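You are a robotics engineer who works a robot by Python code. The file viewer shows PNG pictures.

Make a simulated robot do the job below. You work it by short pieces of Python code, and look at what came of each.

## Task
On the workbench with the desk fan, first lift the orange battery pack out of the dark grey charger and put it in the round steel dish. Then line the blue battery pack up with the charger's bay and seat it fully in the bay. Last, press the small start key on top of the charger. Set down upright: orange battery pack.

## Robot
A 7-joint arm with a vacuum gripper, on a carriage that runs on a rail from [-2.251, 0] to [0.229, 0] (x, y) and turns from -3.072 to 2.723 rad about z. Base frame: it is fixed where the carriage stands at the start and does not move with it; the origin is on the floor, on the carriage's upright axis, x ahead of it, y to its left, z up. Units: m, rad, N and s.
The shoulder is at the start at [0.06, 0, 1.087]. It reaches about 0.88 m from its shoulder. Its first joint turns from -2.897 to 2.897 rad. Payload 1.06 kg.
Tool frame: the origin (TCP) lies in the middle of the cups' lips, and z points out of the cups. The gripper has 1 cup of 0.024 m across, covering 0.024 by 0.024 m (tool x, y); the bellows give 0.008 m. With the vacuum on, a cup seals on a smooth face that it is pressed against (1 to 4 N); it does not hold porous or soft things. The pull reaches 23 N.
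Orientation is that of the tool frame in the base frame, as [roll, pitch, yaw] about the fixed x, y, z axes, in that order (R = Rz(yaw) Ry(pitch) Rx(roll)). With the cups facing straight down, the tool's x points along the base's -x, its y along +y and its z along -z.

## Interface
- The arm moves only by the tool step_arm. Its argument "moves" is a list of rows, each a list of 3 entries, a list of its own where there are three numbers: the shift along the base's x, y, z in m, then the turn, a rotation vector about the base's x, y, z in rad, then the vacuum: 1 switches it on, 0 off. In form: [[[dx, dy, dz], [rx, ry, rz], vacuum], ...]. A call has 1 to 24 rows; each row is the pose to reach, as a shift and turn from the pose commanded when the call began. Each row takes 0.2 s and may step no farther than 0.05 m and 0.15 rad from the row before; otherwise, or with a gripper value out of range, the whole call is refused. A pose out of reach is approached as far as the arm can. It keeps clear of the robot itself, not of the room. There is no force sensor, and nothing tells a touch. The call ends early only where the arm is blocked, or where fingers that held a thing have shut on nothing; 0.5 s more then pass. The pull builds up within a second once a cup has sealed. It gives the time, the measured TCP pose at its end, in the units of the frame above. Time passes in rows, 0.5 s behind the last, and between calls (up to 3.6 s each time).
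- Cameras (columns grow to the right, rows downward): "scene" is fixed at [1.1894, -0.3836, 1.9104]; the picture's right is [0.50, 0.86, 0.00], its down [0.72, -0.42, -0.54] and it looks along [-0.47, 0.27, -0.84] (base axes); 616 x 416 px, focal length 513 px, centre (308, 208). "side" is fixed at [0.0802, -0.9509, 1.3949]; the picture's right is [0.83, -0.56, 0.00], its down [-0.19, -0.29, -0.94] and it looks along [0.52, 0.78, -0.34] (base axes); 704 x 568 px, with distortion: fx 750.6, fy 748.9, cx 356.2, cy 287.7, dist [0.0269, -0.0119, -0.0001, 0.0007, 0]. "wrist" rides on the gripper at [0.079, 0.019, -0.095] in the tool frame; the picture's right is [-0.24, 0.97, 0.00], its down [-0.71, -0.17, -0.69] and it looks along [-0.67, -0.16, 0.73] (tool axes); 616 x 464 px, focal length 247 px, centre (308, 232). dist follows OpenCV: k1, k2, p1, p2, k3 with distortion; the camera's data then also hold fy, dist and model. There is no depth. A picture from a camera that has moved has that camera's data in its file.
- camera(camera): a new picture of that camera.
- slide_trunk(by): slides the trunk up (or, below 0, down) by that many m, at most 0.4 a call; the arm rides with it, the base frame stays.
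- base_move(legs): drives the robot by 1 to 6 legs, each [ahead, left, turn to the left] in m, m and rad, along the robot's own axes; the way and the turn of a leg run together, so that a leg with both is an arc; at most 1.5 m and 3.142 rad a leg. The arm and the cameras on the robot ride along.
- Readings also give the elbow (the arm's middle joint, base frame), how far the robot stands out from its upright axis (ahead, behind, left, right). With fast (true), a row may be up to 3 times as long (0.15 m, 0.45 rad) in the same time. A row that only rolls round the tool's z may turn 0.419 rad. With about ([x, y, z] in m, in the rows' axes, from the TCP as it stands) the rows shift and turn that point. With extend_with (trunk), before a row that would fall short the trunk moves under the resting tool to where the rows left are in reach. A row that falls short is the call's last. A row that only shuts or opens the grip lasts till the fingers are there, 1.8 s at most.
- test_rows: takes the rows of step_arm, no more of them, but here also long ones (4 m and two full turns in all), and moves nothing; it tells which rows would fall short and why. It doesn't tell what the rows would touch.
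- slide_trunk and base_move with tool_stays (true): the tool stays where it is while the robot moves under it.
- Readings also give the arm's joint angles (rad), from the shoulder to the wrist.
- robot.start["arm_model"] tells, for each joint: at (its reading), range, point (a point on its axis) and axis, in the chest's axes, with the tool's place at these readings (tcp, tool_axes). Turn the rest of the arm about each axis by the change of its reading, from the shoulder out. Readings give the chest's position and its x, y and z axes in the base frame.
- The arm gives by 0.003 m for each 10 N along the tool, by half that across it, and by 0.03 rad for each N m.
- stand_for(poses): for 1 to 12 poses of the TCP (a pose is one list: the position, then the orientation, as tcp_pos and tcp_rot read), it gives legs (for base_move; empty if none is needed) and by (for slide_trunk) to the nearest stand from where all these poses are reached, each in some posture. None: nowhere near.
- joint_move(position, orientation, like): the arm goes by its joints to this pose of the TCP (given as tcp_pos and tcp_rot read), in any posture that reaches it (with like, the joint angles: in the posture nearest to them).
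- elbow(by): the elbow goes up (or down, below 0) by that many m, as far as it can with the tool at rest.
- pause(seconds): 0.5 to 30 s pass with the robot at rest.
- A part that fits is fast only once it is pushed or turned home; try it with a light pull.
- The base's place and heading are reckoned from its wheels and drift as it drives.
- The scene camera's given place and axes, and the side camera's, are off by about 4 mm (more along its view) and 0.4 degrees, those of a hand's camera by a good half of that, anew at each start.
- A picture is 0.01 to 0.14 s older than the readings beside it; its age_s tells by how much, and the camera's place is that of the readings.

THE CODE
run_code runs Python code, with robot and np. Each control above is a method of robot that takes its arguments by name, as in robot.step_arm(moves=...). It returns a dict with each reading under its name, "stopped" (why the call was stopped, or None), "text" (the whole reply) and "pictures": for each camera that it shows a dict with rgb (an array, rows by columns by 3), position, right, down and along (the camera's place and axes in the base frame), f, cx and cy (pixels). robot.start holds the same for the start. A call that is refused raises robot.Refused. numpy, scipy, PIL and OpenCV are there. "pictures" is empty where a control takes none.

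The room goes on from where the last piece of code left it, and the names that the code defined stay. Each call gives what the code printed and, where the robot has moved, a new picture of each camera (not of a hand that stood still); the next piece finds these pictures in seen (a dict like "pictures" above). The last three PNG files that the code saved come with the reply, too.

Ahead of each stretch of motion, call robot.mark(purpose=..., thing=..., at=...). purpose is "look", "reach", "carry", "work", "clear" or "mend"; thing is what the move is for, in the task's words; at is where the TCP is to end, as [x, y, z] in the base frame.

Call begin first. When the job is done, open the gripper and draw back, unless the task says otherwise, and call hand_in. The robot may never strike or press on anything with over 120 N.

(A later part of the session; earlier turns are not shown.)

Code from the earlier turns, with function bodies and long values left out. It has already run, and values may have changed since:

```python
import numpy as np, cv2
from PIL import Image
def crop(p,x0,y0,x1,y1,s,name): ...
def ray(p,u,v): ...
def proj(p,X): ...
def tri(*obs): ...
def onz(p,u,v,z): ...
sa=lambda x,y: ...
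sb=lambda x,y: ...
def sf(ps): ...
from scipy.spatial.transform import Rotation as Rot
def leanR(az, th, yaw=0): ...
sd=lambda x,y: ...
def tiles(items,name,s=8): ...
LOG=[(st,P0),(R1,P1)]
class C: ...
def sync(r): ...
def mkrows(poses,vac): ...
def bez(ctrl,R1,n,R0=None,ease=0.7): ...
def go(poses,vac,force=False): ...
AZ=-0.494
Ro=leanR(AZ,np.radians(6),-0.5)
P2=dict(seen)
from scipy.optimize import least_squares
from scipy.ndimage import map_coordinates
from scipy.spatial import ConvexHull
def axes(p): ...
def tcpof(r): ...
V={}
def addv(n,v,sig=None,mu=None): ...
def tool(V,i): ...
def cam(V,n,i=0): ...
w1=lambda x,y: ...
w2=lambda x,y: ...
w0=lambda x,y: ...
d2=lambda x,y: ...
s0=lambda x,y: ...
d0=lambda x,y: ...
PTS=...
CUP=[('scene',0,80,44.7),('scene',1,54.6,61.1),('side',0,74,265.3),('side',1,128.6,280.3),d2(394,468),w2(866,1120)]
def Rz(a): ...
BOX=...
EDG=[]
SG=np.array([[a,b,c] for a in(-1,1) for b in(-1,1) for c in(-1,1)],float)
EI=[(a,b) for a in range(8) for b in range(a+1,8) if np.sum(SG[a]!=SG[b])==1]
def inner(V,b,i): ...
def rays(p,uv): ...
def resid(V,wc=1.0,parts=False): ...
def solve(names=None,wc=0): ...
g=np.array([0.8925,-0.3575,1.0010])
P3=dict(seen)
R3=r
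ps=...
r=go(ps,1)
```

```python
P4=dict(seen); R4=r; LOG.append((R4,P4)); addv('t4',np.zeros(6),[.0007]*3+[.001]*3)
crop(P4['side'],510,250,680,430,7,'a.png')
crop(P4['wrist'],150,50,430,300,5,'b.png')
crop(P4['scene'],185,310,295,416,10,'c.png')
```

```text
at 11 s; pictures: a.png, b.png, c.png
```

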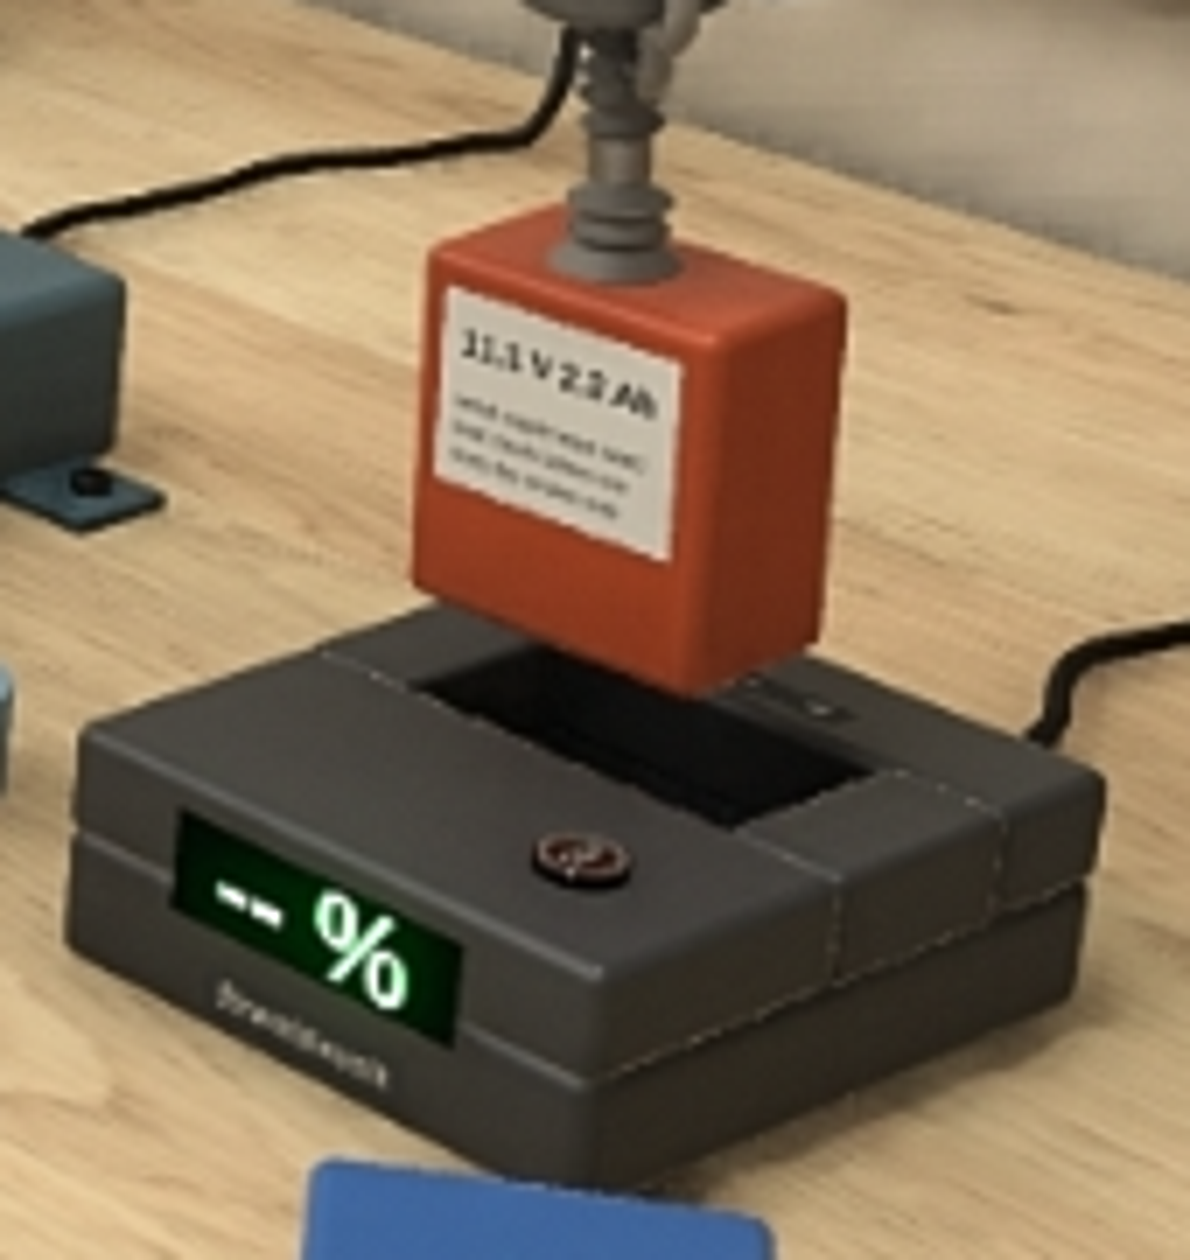

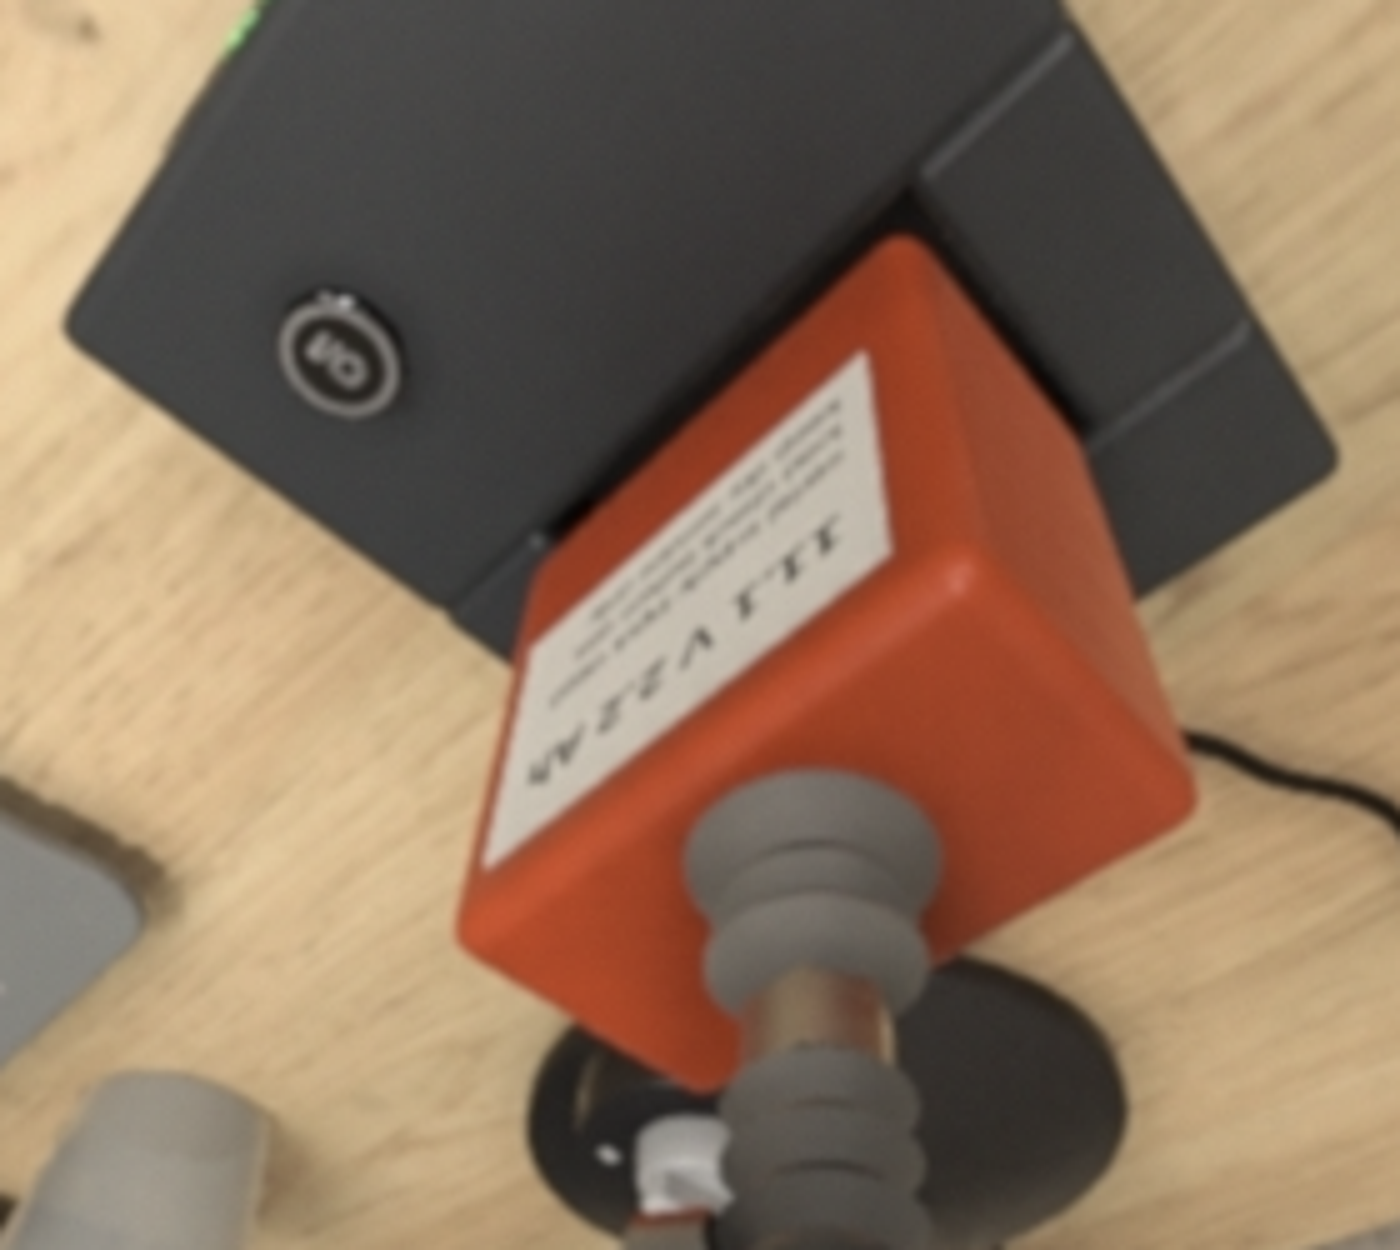

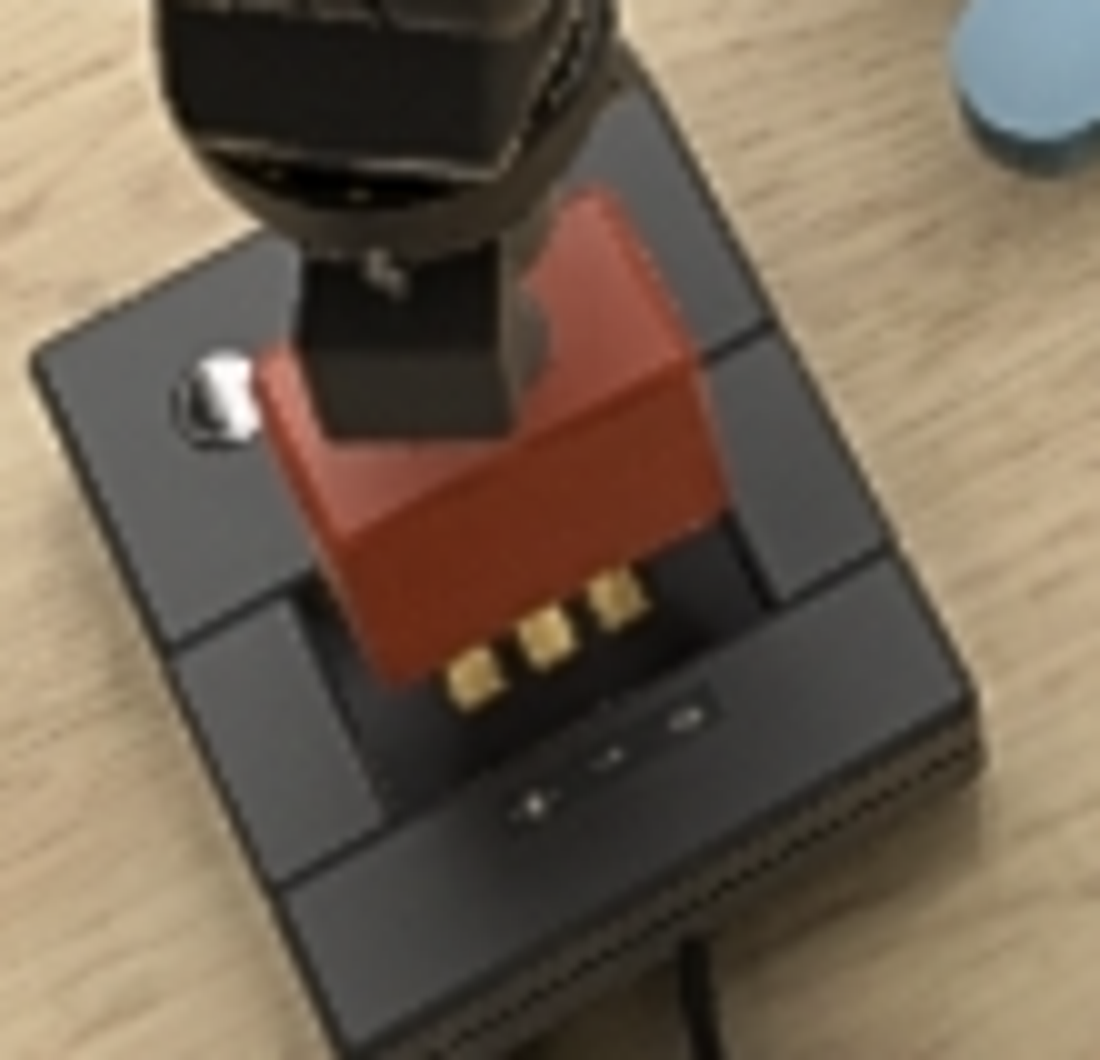

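```python
def feat(rgb,kind):
    a=rgb.astype(float); R_,G_,B_=a[...,0],a[...,1],a[...,2]
    if kind=='o': return R_-1.9*G_+0.9*B_      # orange vs wood/grey
    if kind=='b': return B_-R_
    if kind=='d': return -(R_+G_+B_)/3
def isc(c,kind):
    R_,G_,B_=c
    if kind=='o': return R_>1.55*G_ and R_>50
    if kind=='b': return B_>1.25*R_ and B_>40
    if kind=='d': return max(c)<115 and max(c)-min(c)<25
    if kind=='w': return R_>130 and 1.05<R_/G_<1.35 and R_>B_*1.2
    if kind=='k': return R_>70 and 1.05<R_/G_<1.4 and R_>B_*1.2
def find_edges(b,c,i,kind,outk,rng=2.5,skip=None,dbg=None):
    global EDG
    EDG[:]=[e for e in EDG if e[:3]!=(b,c,i)]
    p=cam(V,c,i); X,rad=inner(V,b,i); uv=proj(p,X); hv=ConvexHull(uv).vertices; rgb=LOG[i][1][c]['rgb']; pts=[]
    img=rgb.astype(float); H,Wd=img.shape[:2]
    samp=lambda q:np.stack([map_coordinates(img[...,k],[q[:,1]-.5,q[:,0]-.5],order=1) for k in range(3)],1)
    for a0,a1 in zip(hv,np.roll(hv,-1)):
        if np.sum(SG[a0]!=SG[a1])!=1: continue
        if skip and skip(SG[a0],SG[a1]): continue
        n3=np.cross(X[a0]-p['position'],X[a1]-X[a0]); n3/=np.linalg.norm(n3); n3*=np.sign(n3@(X[a0]-X.mean(0)))
        L=np.linalg.norm(uv[a0]-uv[a1]); got=[]
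        for t in np.linspace(0.08,0.92,int(np.clip(L/2,5,25))):
            Y=X[a0]*(1-t)+X[a1]*t+n3*rad; q=proj(p,Y); e=proj(p,Y+1e-3*(X[a1]-X[a0]))-q; nn=np.array([e[1],-e[0]])/np.linalg.norm(e); nn*=np.sign(nn@(q-uv.mean(0)))
            if not(6<q[0]<Wd-6 and 6<q[1]<H-6): continue
            s=np.arange(-rng-2.5,rng+2.51,0.25); col=samp(q+s[:,None]*nn)
            g=np.linalg.norm(col[4:]-col[:-4],axis=1); ss=s[2:-2]; g[np.abs(ss)>rng]=0; k=np.argmax(g)+2
            m=8 if c=='wrist' else 7
            ci,co=col[k-m],col[k+m]
            if not isc(ci,kind) or not any(isc(co,o) for o in outk): continue
            f=(col[k-m:k+m+1]-ci)@(co-ci)/((co-ci)@(co-ci)); j=np.argmax(f>0.5)
            s0_=s[k-m+j-1]+0.25*(0.5-f[j-1])/(f[j]-f[j-1]); got.append((q+s0_*nn,s0_,t))
        if len(got)>=3:
            off=np.array([g[1] for g in got]); tt=np.array([g[2] for g in got])
            from scipy.stats import theilslopes
            sl=theilslopes(off,tt)[0]; rs=off-sl*tt; ok=np.abs(rs-np.median(rs))<0.6
            q=np.array([g[0] for g in got])[ok]
            if len(q)>=3: EDG.append((b,c,i,a0,a1,rays(p,q))); pts+=list(q)
    return np.array(pts)
def held(n):
    def f(V,i):
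        t,R=tool(V,i); Rb=R*Rot.from_rotvec(V[n][3:])*HR[n]; top=t+R.apply(V[n][:3])
        return top-Rb.apply([0,0,V['pack'][2]]),Rb,V['pack'][:3],V['pack'][3]
    return f
HR={'oh':Ro.inv()*Rot.from_rotvec([0,-0.02,0])}
addv('oh',np.r_[Ro.inv().apply([0.0015,-0.0005,-0.001]),0,0,0]); BOX['oh']=held('oh')
w4=lambda x,y:('wrist',4,150+x/5,50+y/5)
PTS['key']+=[w4(339,361),('wrist',3,188.7,136.2)]
CUP+=[('side',4,510+616/7,250+258/7),('side',3,560+342/8,260+459/8)]
def all_edges(rng):
    for c,i in [('scene',0),('side',0),('wrist',1),('wrist',2)]: find_edges('or',c,i,'o','wd',rng,skip=lambda a,b:a[2]<0 and b[2]<0)
    for c,i in [('scene',0),('side',0),('wrist',1),('wrist',4)]: find_edges('bl',c,i,'b','kd',rng)
    for c,i in [('scene',0),('side',0),('wrist',1),('wrist',2),('wrist',3),('wrist',4)]: find_edges('ch',c,i,'d','w',rng,skip=lambda a,b:a[2]<0 and b[2]<0)
    for c in ['scene','side','wrist']: find_edges('oh',c,4,'o','wd',rng)
for rng in [3,2]:
    all_edges(rng); sdv=solve()
for n in V: print(n,V[n],sdv[n])
for k,v in resid(V,0,True).items():
    if isinstance(k,tuple):
        m=v.mean()*0.3/np.sqrt(2/len(v))
        if abs(m)>0.25: print(k,len(v),round(m,2))
c_,R_,_,_=BOX['oh'](V,4); print('held',c_,R_.as_rotvec(),tool(V,4)[0])
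Sc,Dc=cam(V,'scene'),cam(V,'side')
print('dish',onz(Sc,497.6,270.6,0.904),tri((Sc,502.1,266.2),(Dc,392.4,250.3)))
```

```text
scene [ 0.0005 -0.0006  0.0014  0.0016 -0.0024 -0.0083] [0.002  0.0021 0.0018 0.002  0.0021 0.0014]
side [ 0.0029 -0.0027  0.0016 -0.0016  0.0033  0.003 ] [0.0013 0.0013 0.0013 0.0016 0.0014 0.0014]
wrist [-0.0022 -0.0025  0.0052 -0.0049 -0.002   0.0036] [0.0003 0.0003 0.0005 0.0014 0.0012 0.0015]
t0 [-0.0004  0.     -0.0002  0.0001 -0.0002 -0.    ] [0.0006 0.0006 0.0005 0.001  0.0009 0.0009]
t1 [ 0.0003 -0.0001  0.0004  0.0002 -0.0008 -0.0007] [0.0005 0.0006 0.0005 0.0009 0.0009 0.0009]
t2 [-0.001   0.0002 -0.0008 -0.0002  0.0004 -0.    ] [0.0005 0.0004 0.0005 0.001  0.001  0.0009]
p_key [ 0.8327 -0.3954  0.9553] [0.0006 0.0006 0.0007]
p_l1 [ 0.8746 -0.3333  0.999 ] [0.0007 0.0006 0.0008]
p_l2 [ 0.8742 -0.3883  0.9993] [0.0007 0.0006 0.0007]
p_l3 [ 0.8744 -0.3889  0.9585] [0.0007 0.0006 0.0007]
p_l4 [ 0.8747 -0.3333  0.9582] [0.0007 0.0006 0.0008]
p_cream [ 0.7178 -0.2098  0.9239] [0.0008 0.0007 0.0008]
p_pink [ 0.7772 -0.2165  0.9237] [0.0009 0.0007 0.0008]
p_lblue [ 0.8374 -0.2222  0.9238] [0.0009 0.0008 0.0009]
p_col [ 0.9712 -0.022   1.0999] [0.001  0.001  0.0011]
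pack [0.0197 0.035  0.0374 0.0039] [0.0002 0.0001 0.0002 0.0006]
tz [0.8998] [0.0006]
or [ 0.8946 -0.3608  1.0054 -0.0062] [0.0006 0.0005 0.0006 0.0082]
bl [ 0.6881 -0.5034  0.685 ] [0.0006 0.0006 0.0079]
ch [ 0.8776 -0.3606  0.0005  0.0744  0.0642  0.0519  0.0028] [0.0006 0.0005 0.002  0.0002 0.0002 0.0005 0.0006]
t3 [ 0.0012 -0.0007  0.0001 -0.     -0.0001 -0.0001] [0.0005 0.0004 0.0004 0.001  0.001  0.0009]
t4 [-0.0002  0.0005  0.0004 -0.0002  0.0003  0.0004] [0.0005 0.0004 0.0004 0.0009 0.0009 0.0009]
oh [-0.003  -0.0015  0.0004  0.0046 -0.0252  0.0049] [0.0004 0.0003 0.0005 0.0043 0.005  0.0052]
('or', 'scene', 0, np.int32(7), np.int32(6)) 4 1.11
('or', 'scene', 0, np.int32(5), np.int32(1)) 4 1.81
('bl', 'side', 0, np.int32(7), np.int32(5)) 22 0.35
('bl', 'wrist', 1, np.int32(7), np.int32(5)) 10 -0.33
('bl', 'wrist', 1, np.int32(5), np.int32(1)) 5 -0.34
('bl', 'wrist', 1, np.int32(0), np.int32(2)) 9 -0.33
('bl', 'wrist', 1, np.int32(2), np.int32(6)) 6 -0.52
('bl', 'wrist', 1, np.int32(6), np.int32(7)) 12 -0.35
('ch', 'scene', 0, np.int32(3), np.int32(7)) 24 0.36
('ch', 'scene', 0, np.int32(7), np.int32(6)) 3 -0.31
('ch', 'wrist', 1, np.int32(1), np.int32(0)) 7 -0.27
('oh', 'scene', 4, np.int32(7), np.int32(6)) 5 -0.38
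('oh', 'scene', 4, np.int32(0), np.int32(1)) 4 -0.42
held [ 0.8841 -0.3556  1.0119] [-0.0194 -0.0395 -0.0046] [ 0.8806 -0.352   1.0493]
dish [0.9642 0.2216 0.904 ] (array([0.9678, 0.2172, 0.9386]), [0.0013019504624335724, 0.0013019504624335462])
at 11 s; pictures: none, as the robot has not moved
```

```python
AX=np.array([0.226,0.0])
def pol(rr,az,z): return np.array([AX[0]+rr*np.cos(az),AX[1]+rr*np.sin(az),z])
robot.mark(purpose="carry",thing="orange battery pack",at=[0.948,0.214,0.979])
r=go(bez([C.p,pol(0.66,AZ,1.075),pol(0.505,AZ,1.07)],Ro,8),1)
if r and not r['stopped']:
    r=robot.base_move(legs=[[0,0,0.787]]); print(r['text'])
```

```text
clock: 13.5
tcp_pos: [0.6666, -0.2388, 1.0697]
tcp_rot: [-3.141, 0.104, 2.642]
joint angles: [-0.557, 0.412, -0.641, 1.998, 0.37, 0.735, -0.3]
elbow: [0.4406, -0.0412, 1.476]
joints allow a turn about the tool's z of: [3.84, -3.84]
trunk travel left (down, up): [-0.59, 0.0]
robot x, y, heading: [0.2246, 0.0045, -0.507]
stands out: [0.537, 2.412, 0.219, 1.404]
chest position: [0.2266, 0.0004, 1.1827]
chest axes: [[0.8757, -0.4828, -0.0001], [0.4828, 0.8757, -0.0002], [0.0002, 0.0001, 1.0]]
cmd [ 0.6706 -0.2394  1.07  ] err [-0.004   0.0006 -0.0003] [-0.0007  0.0012  0.0003]
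clock: 16.0
tcp_pos: [0.7083, 0.1406, 1.0696]
tcp_rot: [-3.141, 0.103, -2.859]
joint angles: [-0.557, 0.414, -0.641, 1.997, 0.37, 0.735, -0.3]
elbow: [0.4072, 0.121, 1.4755]
trunk travel left (down, up): [-0.59, 0.0]
robot x, y, heading: [0.2284, -0.0028, 0.277]
stands out: [0.538, 2.616, 0.859, 0.218]
chest position: [0.2258, -0.0004, 1.1823]
chest axes: [[0.9612, 0.276, -0.0001], [-0.276, 0.9612, 0.0004], [0.0002, -0.0003, 1.0]]
at 16 s; pictures: scene, wrist, side
```

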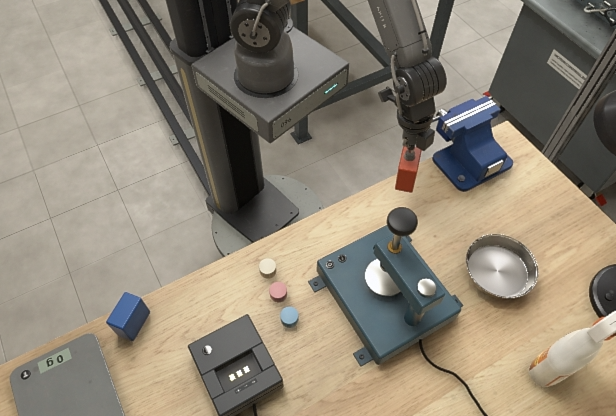

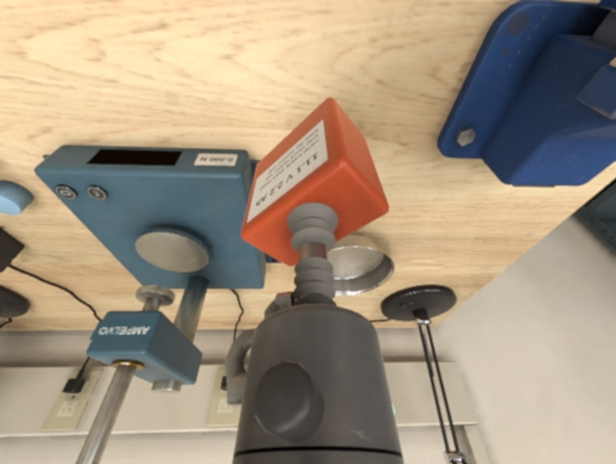

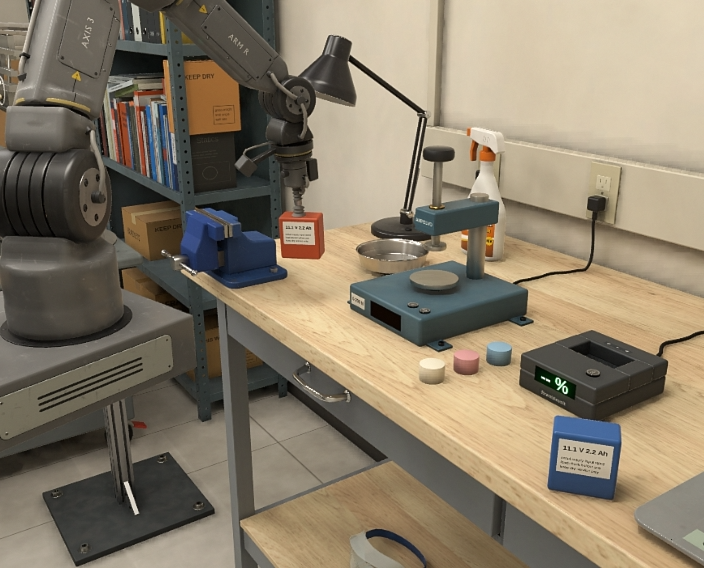

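```python
def logit(r):
    PP=dict(seen); LOG.append((r,PP)); i=len(LOG)-1; addv('t%d'%i,np.zeros(6),[.0008]*3+[.0012]*3); return i
i5=logit(r); P5=LOG[i5][1]
EDG[:]=[e for e in EDG if not(e[0]=='or' and e[1]=='scene' and len(e[5])<=4)]
for rng in [3,2]:
    for c in ['scene','side','wrist']: find_edges('oh',c,5,'o','wd',rng)
    sdv=solve()
print(V['scene'],V['side'],V['wrist'],V['t5'],V['or'],V['pack'],V['tz'],V['oh'])
Sc,Dc=cam(V,'scene'),cam(V,'side')
print('dish',onz(Sc,497.6,270.6,0.903),tri((Sc,502.1,266.2),(Dc,392.4,250.3)))
def overlay(c,i,box,s,name,curves=()):
    p=cam(V,c,i); x0,y0,x1,y1=box
    im=np.array(Image.fromarray(LOG[i][1][c]['rgb']).crop(box).resize(((x1-x0)*s,(y1-y0)*s),Image.BICUBIC))
    for cv_ in curves:
        q=(np.atleast_2d(proj(p,cv_))-[x0,y0])*s
        cv2.polylines(im,[np.round(q).astype(np.int32)],True,(0,255,0),1,cv2.LINE_AA)
    Image.fromarray(im).save(name)
circ=lambda c,rad:np.array([[c[0]+rad*np.cos(a),c[1]+rad*np.sin(a),c[2]] for a in np.linspace(0,2*np.pi,60)])
cs=[circ([0.9665,0.219,0.9375],0.0745),circ([0.9665,0.219,0.903],0.063)]
overlay('wrist',5,(300,215,420,315),8,'a.png',cs);overlay('scene',5,(455,220,550,310),8,'b.png',cs);overlay('side',5,(340,220,450,290),8,'c.png',cs)
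c_,R_,_,_=BOX['oh'](V,5); print(R_.as_matrix()[:,2],R_.as_euler('xyz'))
```

```text
[-0.0007 -0.0004 -0.0001  0.0018 -0.0009 -0.0081] [ 0.0023 -0.0026  0.0025 -0.0014  0.0042  0.0034] [-0.0022 -0.0025  0.0051 -0.0044 -0.0021  0.0042] [-0.0006  0.0003 -0.0002 -0.0001  0.     -0.    ] [ 0.8946 -0.3607  1.0054 -0.0067] [0.0196 0.0348 0.0372 0.0034] [0.9001] [-0.0027 -0.0016  0.0008  0.0035 -0.0315  0.0094]
dish [0.9649 0.2231 0.903 ] (array([0.9689, 0.2178, 0.9385]), [0.0010434142222713848, 0.001043414222271521])
[-0.0439 -0.0184  0.9989] [-0.0175 -0.0443  0.7734]
at 16 s; pictures: a.png, b.png, c.png
```

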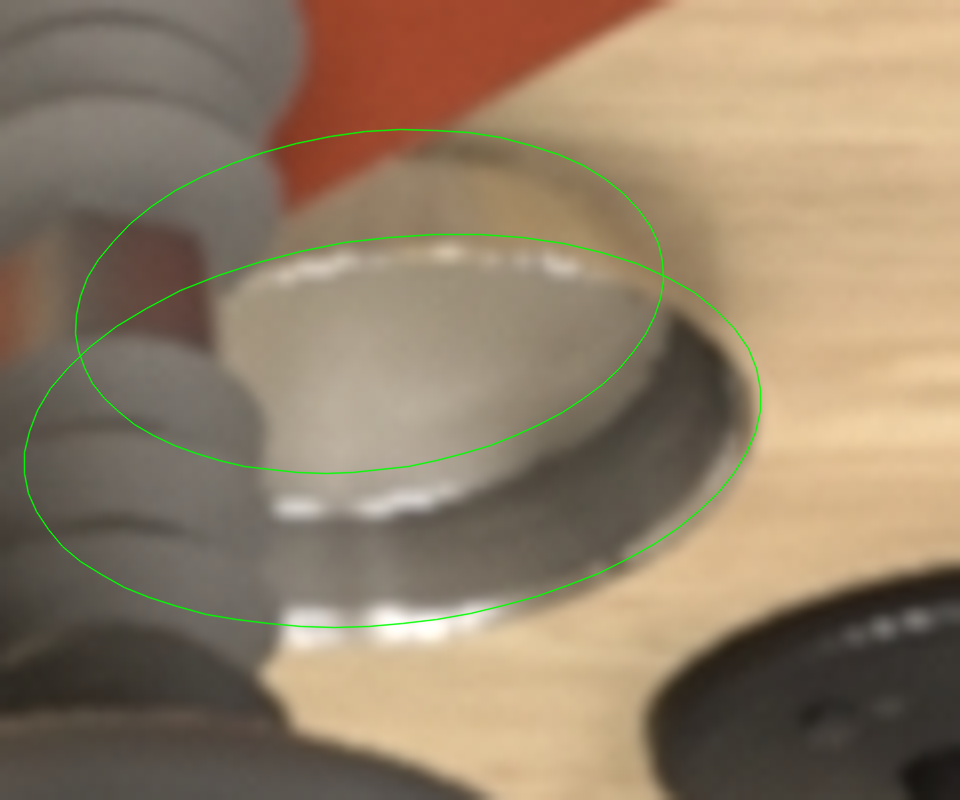

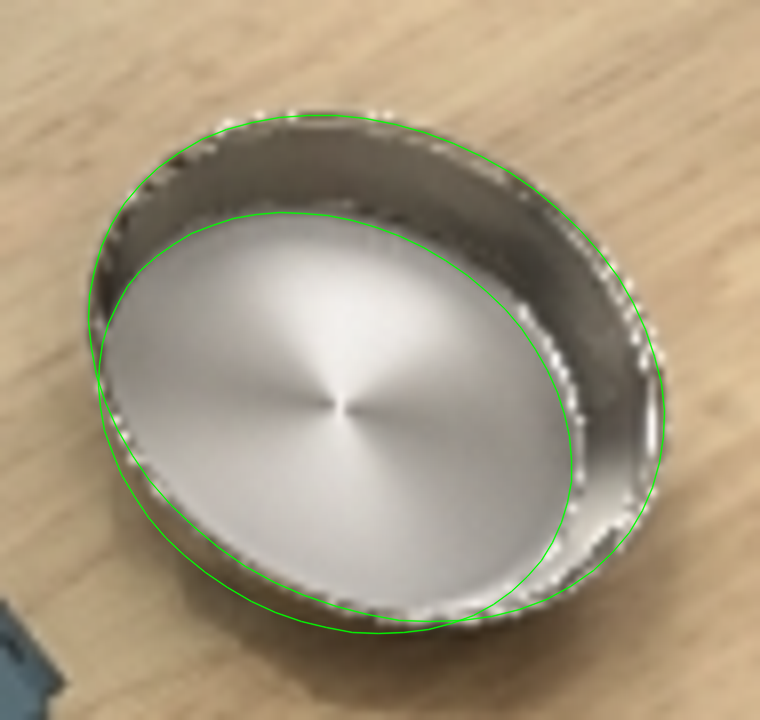

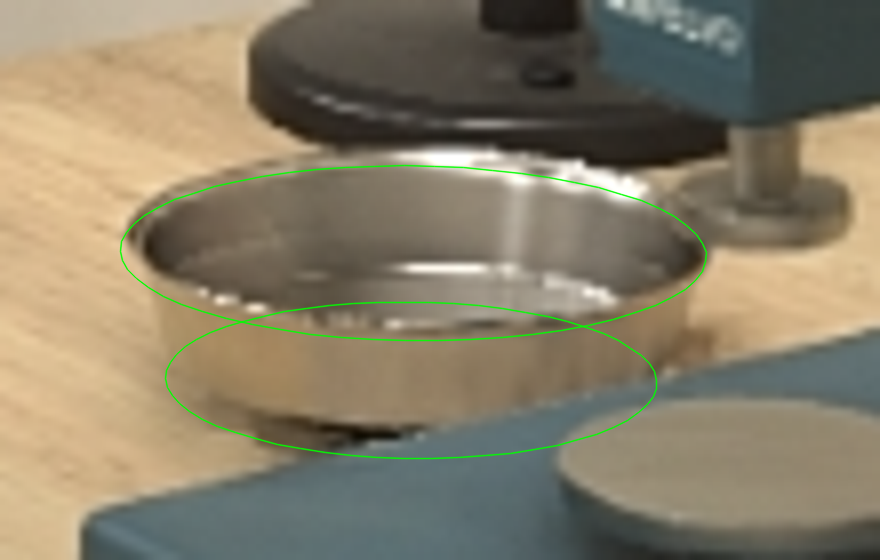

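```python
Wc=cam(V,'wrist',5)
a_=lambda x,y:(Wc,300+x/8,215+y/8); b_=lambda x,y:(Sc,455+x/8,220+y/8); c_=lambda x,y:(Dc,340+x/8,220+y/8)
FL=[a_(300,508),a_(420,497),a_(530,462),a_(620,395),a_(666,325),b_(330,207),b_(200,222),b_(525,310),b_(570,385),b_(580,470),b_(120,300),c_(450,268),c_(590,294),c_(320,274)]
RM=[a_(320,265),a_(447,251),a_(562,266),a_(748,400),a_(640,552),a_(430,630),a_(310,636),b_(380,117),b_(230,127),b_(92,300),b_(125,440),b_(290,590),b_(450,622),b_(660,420),b_(600,260),c_(128,235),c_(440,153),c_(705,240),c_(400,325),c_(230,300),c_(620,182)]
def f(x):
    o=[np.linalg.norm(onz(*q,x[2])[:2]-x[:2])-x[3] for q in FL]+[np.linalg.norm(onz(*q,x[4])[:2]-x[:2])-x[5] for q in RM]
    return np.r_[o,onz(*b_(341,407),x[2])[:2]-x[:2]]*1000
s=least_squares(f,[0.966,0.219,0.91,0.063,0.94,0.074]);print(s.x,np.round(s.fun,1)); DISH=s.x
o,d=ray(*b_(341,407)); print([onz(*b_(341,407),z) for z in (0.903,0.911)])
```

```text
[0.9668 0.2169 0.9129 0.0625 0.9412 0.0734] [ 0.1 -0.8 -0.6 -1.4  1.2 -1.3 -0.5  0.8  1.2  0.8 -0.3  1.5 -0.5 -0.2
  0.4  1.3  0.2  0.1 -2.7 -0.8 -1.8  1.4  0.5 -0.1  0.4  1.5  1.7  0.1
 -0.8  0.5  2.1 -0.7 -0.8 -2.  -0.5  0.8 -0.2]
[array([0.9654, 0.2227, 0.903 ]), array([0.9672, 0.2179, 0.911 ])]
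at 16 s; pictures: none, as the robot has not moved
```

```python
C.p,C.R=tool(V,5)
AD=np.arctan2(DISH[1],DISH[0]-AX[0])
_,Rb,_,_=BOX['oh'](V,5); Rrel=C.R.inv()*Rb
Rb_t=Rot.from_rotvec(np.array([np.sin(AD),-np.cos(AD),0])*np.radians(1.4))*Rz(0.55)
Rd=Rb_t*Rrel.inv()
gd=pol(0.752,AD,0.9880)
bot=gd+Rd.apply(V['oh'][:3])-Rb_t.apply([0,0,2*V['pack'][2]])
wr=gd-Rd.apply([0,0,0.198])
print(Rd.as_matrix()[:,2],gd,bot,np.linalg.norm(wr[:2]-AX)-0.06,[np.linalg.norm((bot+Rb_t.apply([a*0.0196,b*0.0348,0]))[:2]-DISH[:2]) for a in(-1,1) for b in(-1,1)])
ps=bez([C.p,pol(0.75,AD,1.068),pol(0.751,AD,1.055),pol(0.7515,AD,1.014)],Rd,9,ease=0.8)+[(gd+[0,0,h],Rd) for h in (0.016,0.008,0.003,0)]
for p,_ in ps: print(np.linalg.norm(p[:2]-AX).round(4),p[2].round(4))
robot.mark(purpose="carry",thing="orange battery pack",at=list(gd))
r=go(ps,1)
```

```text
[ 0.0793  0.0041 -0.9968] [0.9477 0.2113 0.988 ] [0.9523 0.2104 0.9131] 0.6767227916161787 [np.float64(0.04821875449578152), np.float64(0.05107805043833463), np.float64(0.03297424284019792), np.float64(0.03704110297792491)]
0.5157 1.0693
0.5423 1.069
0.5781 1.0684
0.6193 1.0672
0.6623 1.0648
0.7033 1.0601
0.7373 1.0495
0.7508 1.0278
0.7515 1.014
0.752 1.004
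0.752 0.996
0.752 0.991
0.752 0.988
clock: 19.1
tcp_pos: [0.947, 0.2117, 0.9892]
tcp_rot: [3.136, 0.082, -3.084]
joint angles: [-0.136, 1.335, -0.508, 0.508, 0.503, 1.278, 0.113]
elbow: [0.5915, 0.1324, 1.2297]
joints allow a turn about the tool's z of: [2.967, -3.142]
trunk travel left (down, up): [-0.59, 0.0]
robot x, y, heading: [0.2284, -0.0027, 0.277]
stands out: [0.791, 2.615, 0.86, 0.218]
chest position: [0.2256, -0.0001, 1.1823]
chest axes: [[0.9611, 0.2763, 0.0], [-0.2763, 0.9611, 0.0], [0.0, 0.0, 1.0]]
cmd [0.9477 0.2113 0.988 ] err [-0.0007  0.0004  0.0012] [ 0.0064 -0.0022 -0.0016]
at 19 s; pictures: scene, wrist, side
```

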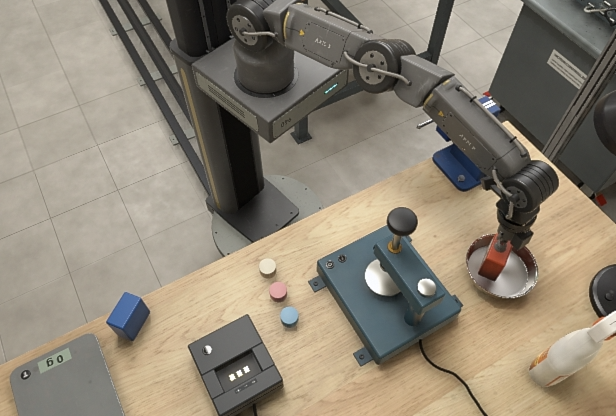

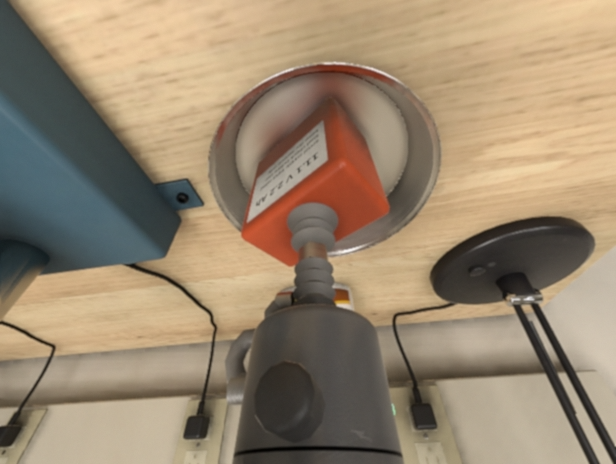

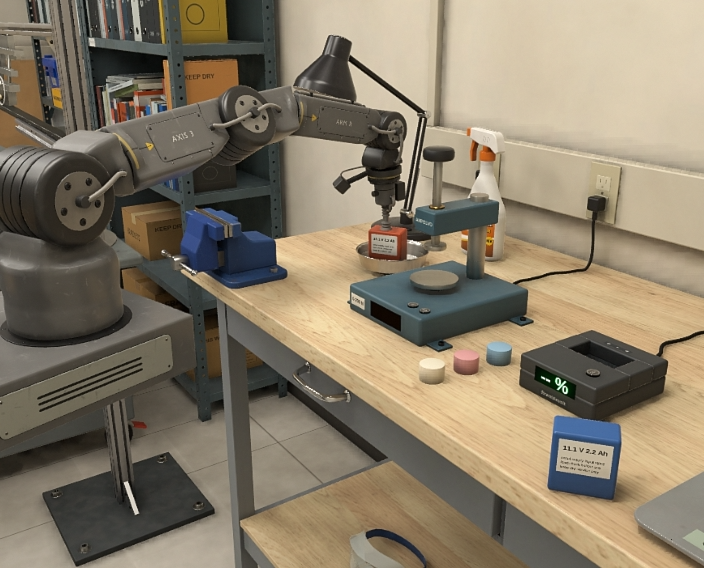

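```python
i6=logit(r)
for rng in [3,2]:
    for c in ['scene','side','wrist']: find_edges('oh',c,6,'o','wd',rng,skip=lambda a,b:a[2]<0 and b[2]<0)
    sdv=solve(['t6'])
print(V['t6'])
def boxcurves(b,i):
    c0,R,h,rad=BOX[b](V,i); X=c0+R.apply(SG*h); return [X[[a,b_]] for a,b_ in EI]
X,rad=inner(V,'oh',6); print('lowest',X[:,2].min()-rad)
cs=[circ(DISH[:3],DISH[3]),circ([*DISH[:2],DISH[4]],DISH[5])]
overlay('wrist',6,(195,45,455,275),5,'a.png',cs)
tiles([(P5['side'],345,205,440,285),(LOG[6][1]['side'],345,205,440,285)],'b.png',8)
```

```text
[ 0.0001  0.0001  0.0006 -0.     -0.      0.    ]
lowest 0.914319745176631
at 19 s; pictures: a.png, b.png
```

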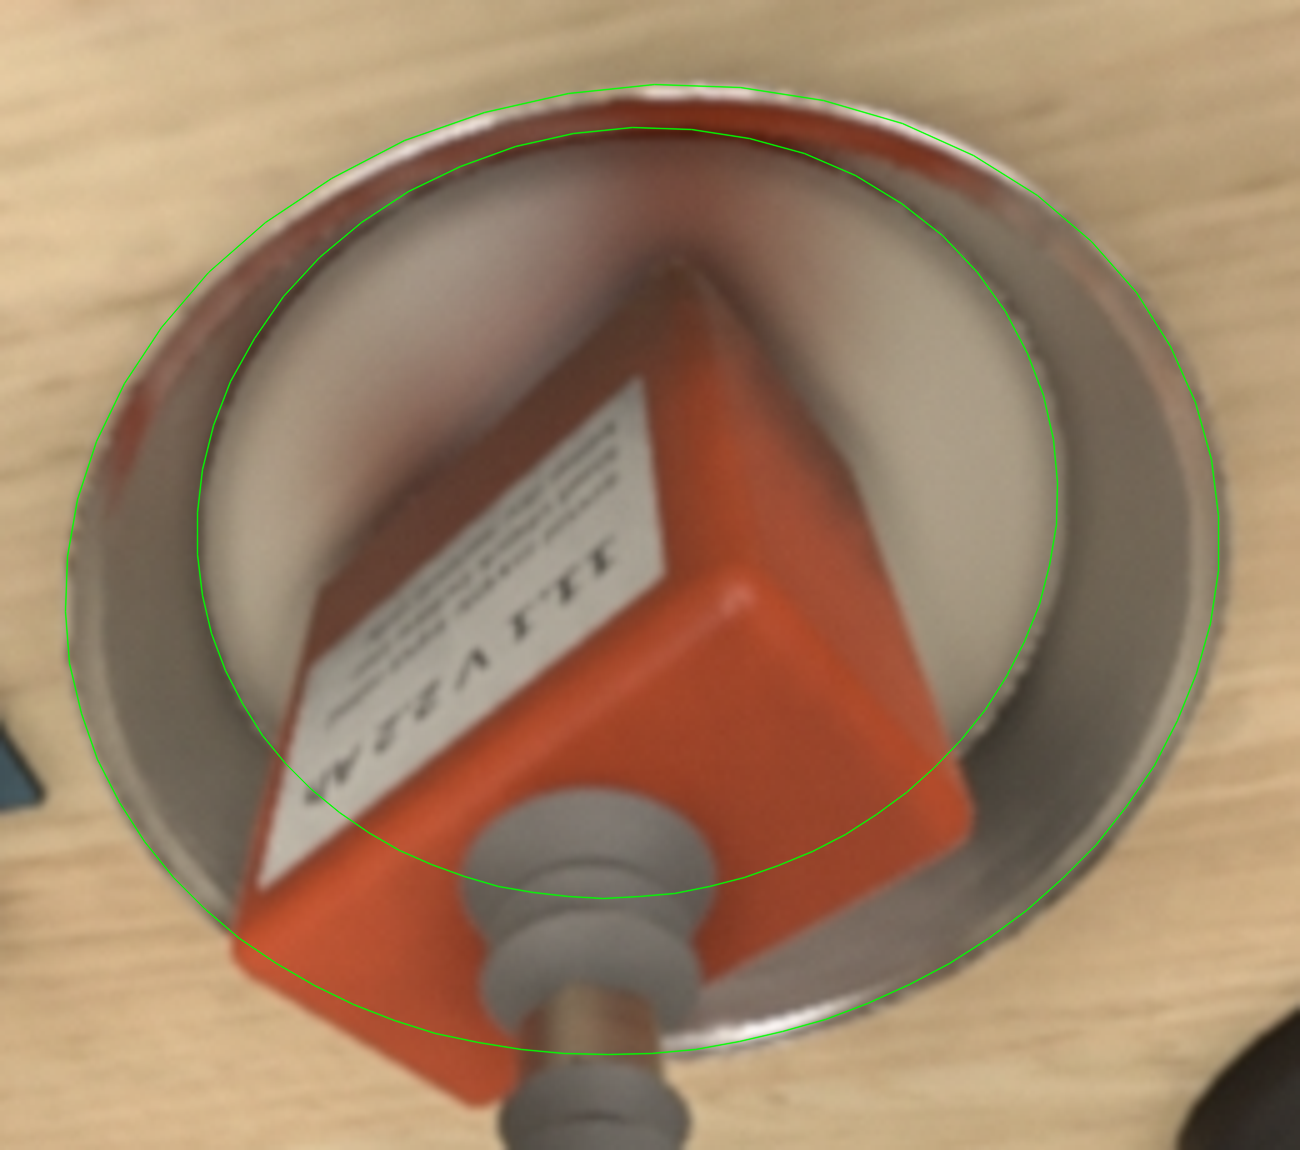

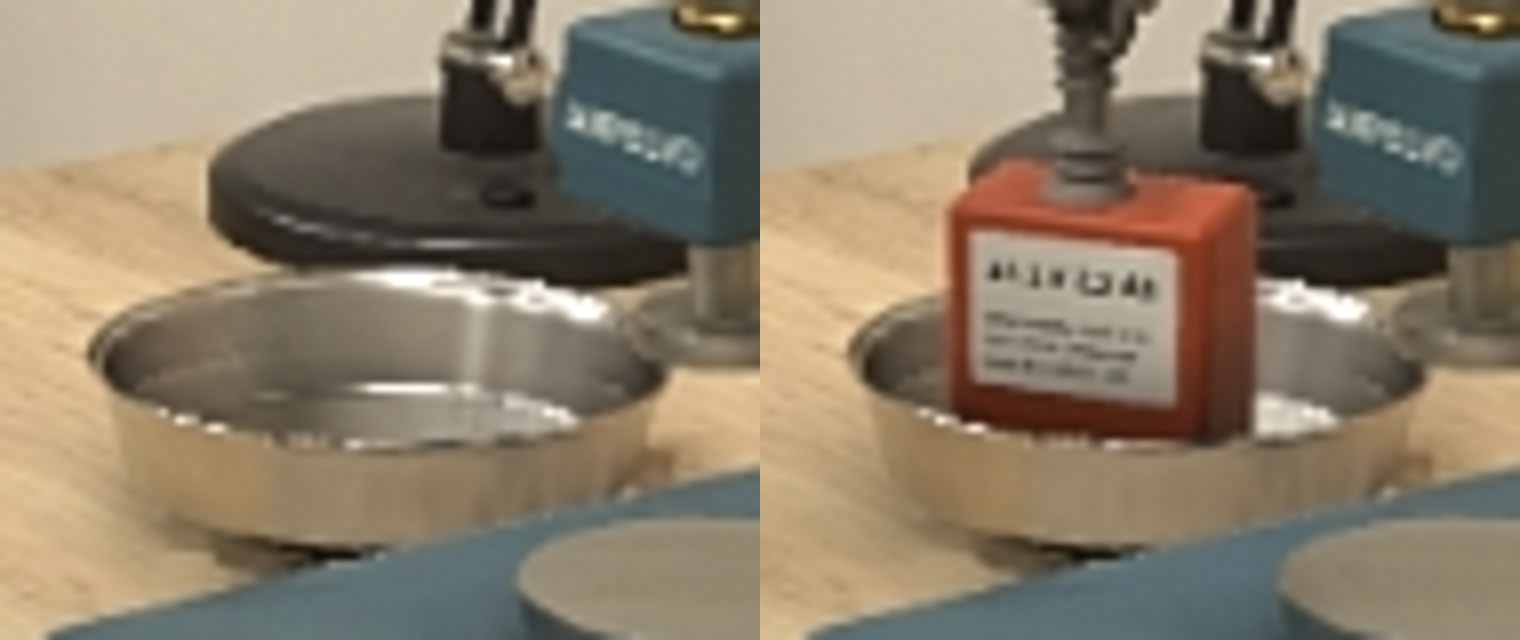

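```python
end=pol(0.505,AD,1.06)
robot.mark(purpose="clear",thing="orange battery pack",at=list(end))
Rback=leanR(AD,np.radians(6),AD)
ps=[(gd,Rd),(gd+[0,0,0.0015],Rd),(gd+[0,0,0.004],Rd)]+bez([gd+[0,0,0.004],pol(0.748,AD,1.05),pol(0.73,AD,1.06),end],Rback,10,R0=Rd)
r=go(ps,0)
```

```text
clock: 22.6
tcp_pos: [0.7126, 0.1431, 1.0608]
tcp_rot: [3.141, 0.113, -2.851]
joint angles: [-0.543, 0.438, -0.628, 1.993, 0.396, 0.71, -0.326]
elbow: [0.413, 0.125, 1.4709]
joints allow a turn about the tool's z of: [3.84, -3.84]
trunk travel left (down, up): [-0.59, 0.0]
robot x, y, heading: [0.2284, -0.0027, 0.277]
stands out: [0.542, 2.615, 0.86, 0.219]
chest position: [0.2257, -0.0001, 1.1821]
chest axes: [[0.9611, 0.2764, -0.0001], [-0.2764, 0.9611, 0.0], [0.0001, 0.0, 1.0]]
cmd [0.7106 0.1419 1.06  ] err [0.002  0.0012 0.0008] [ 0.0029 -0.0078  0.0058]
at 23 s; pictures: scene, wrist, side
```

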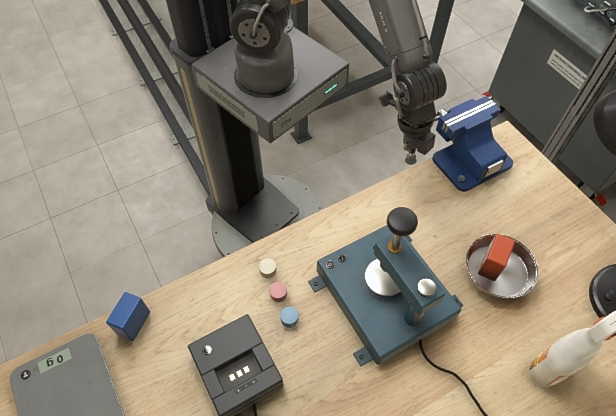

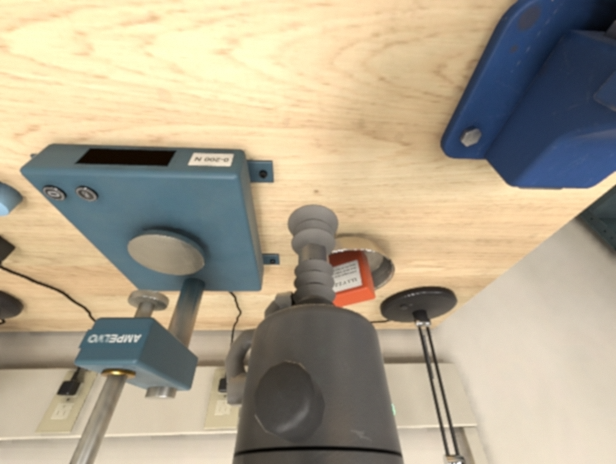

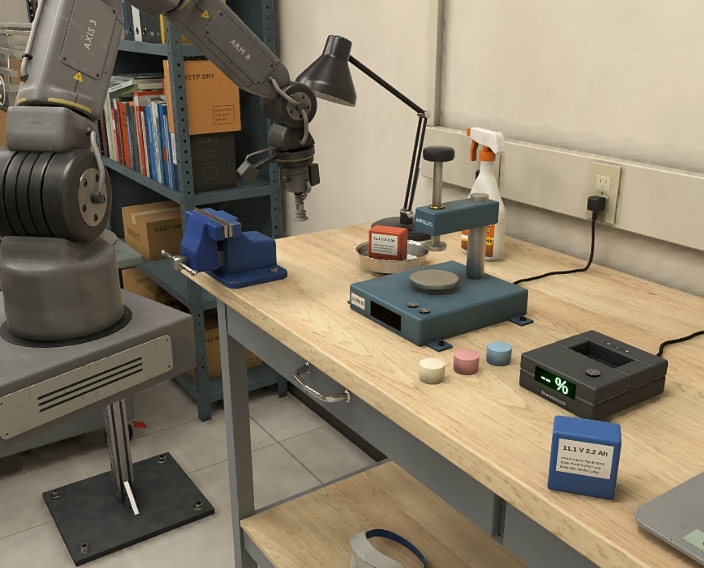

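```python
i7=logit(r); P7=LOG[i7][1]
def rect(cx,cy,hx,hy,z,yaw=0): return np.array([cx,cy,z])+Rz(yaw).apply([[-hx,-hy,0],[hx,-hy,0],[hx,hy,0],[-hx,hy,0]])
def overlay(c,i,box,s,name,curves=(),gam=1.0):
    p=cam(V,c,i); x0,y0,x1,y1=box
    rgb=(255*(LOG[i][1][c]['rgb']/255.)**gam).astype(np.uint8)
    im=np.array(Image.fromarray(rgb).crop(box).resize(((x1-x0)*s,(y1-y0)*s),Image.BICUBIC))
    for cv_ in curves:
        q=(np.atleast_2d(proj(p,cv_))-[x0,y0])*s
        cv2.polylines(im,[np.round(q).astype(np.int32)],True,(0,255,0),1,cv2.LINE_AA)
    Image.fromarray(im).save(name)
zt=V['tz'][0]+V['ch'][5]; print(zt,V['ch'],V['bl'])
cs=[rect(0.8946,-0.3607,0.0196,0.0348,zt)]
overlay('scene',7,(200,335,280,410),14,'a.png',cs,0.6)
overlay('side',7,(555,325,660,385),14,'b.png',cs,0.6)
overlay('wrist',2,(220,40,420,220),7,'c.png',cs+[rect(0.8946,-0.3607,0.0226,0.0378,zt)],0.6)
```

```text
0.9517658431140196 [ 0.8777 -0.3607  0.      0.0745  0.0643  0.0517  0.003 ] [ 0.688  -0.5033  0.6879]
at 23 s; pictures: a.png, b.png, c.png
```

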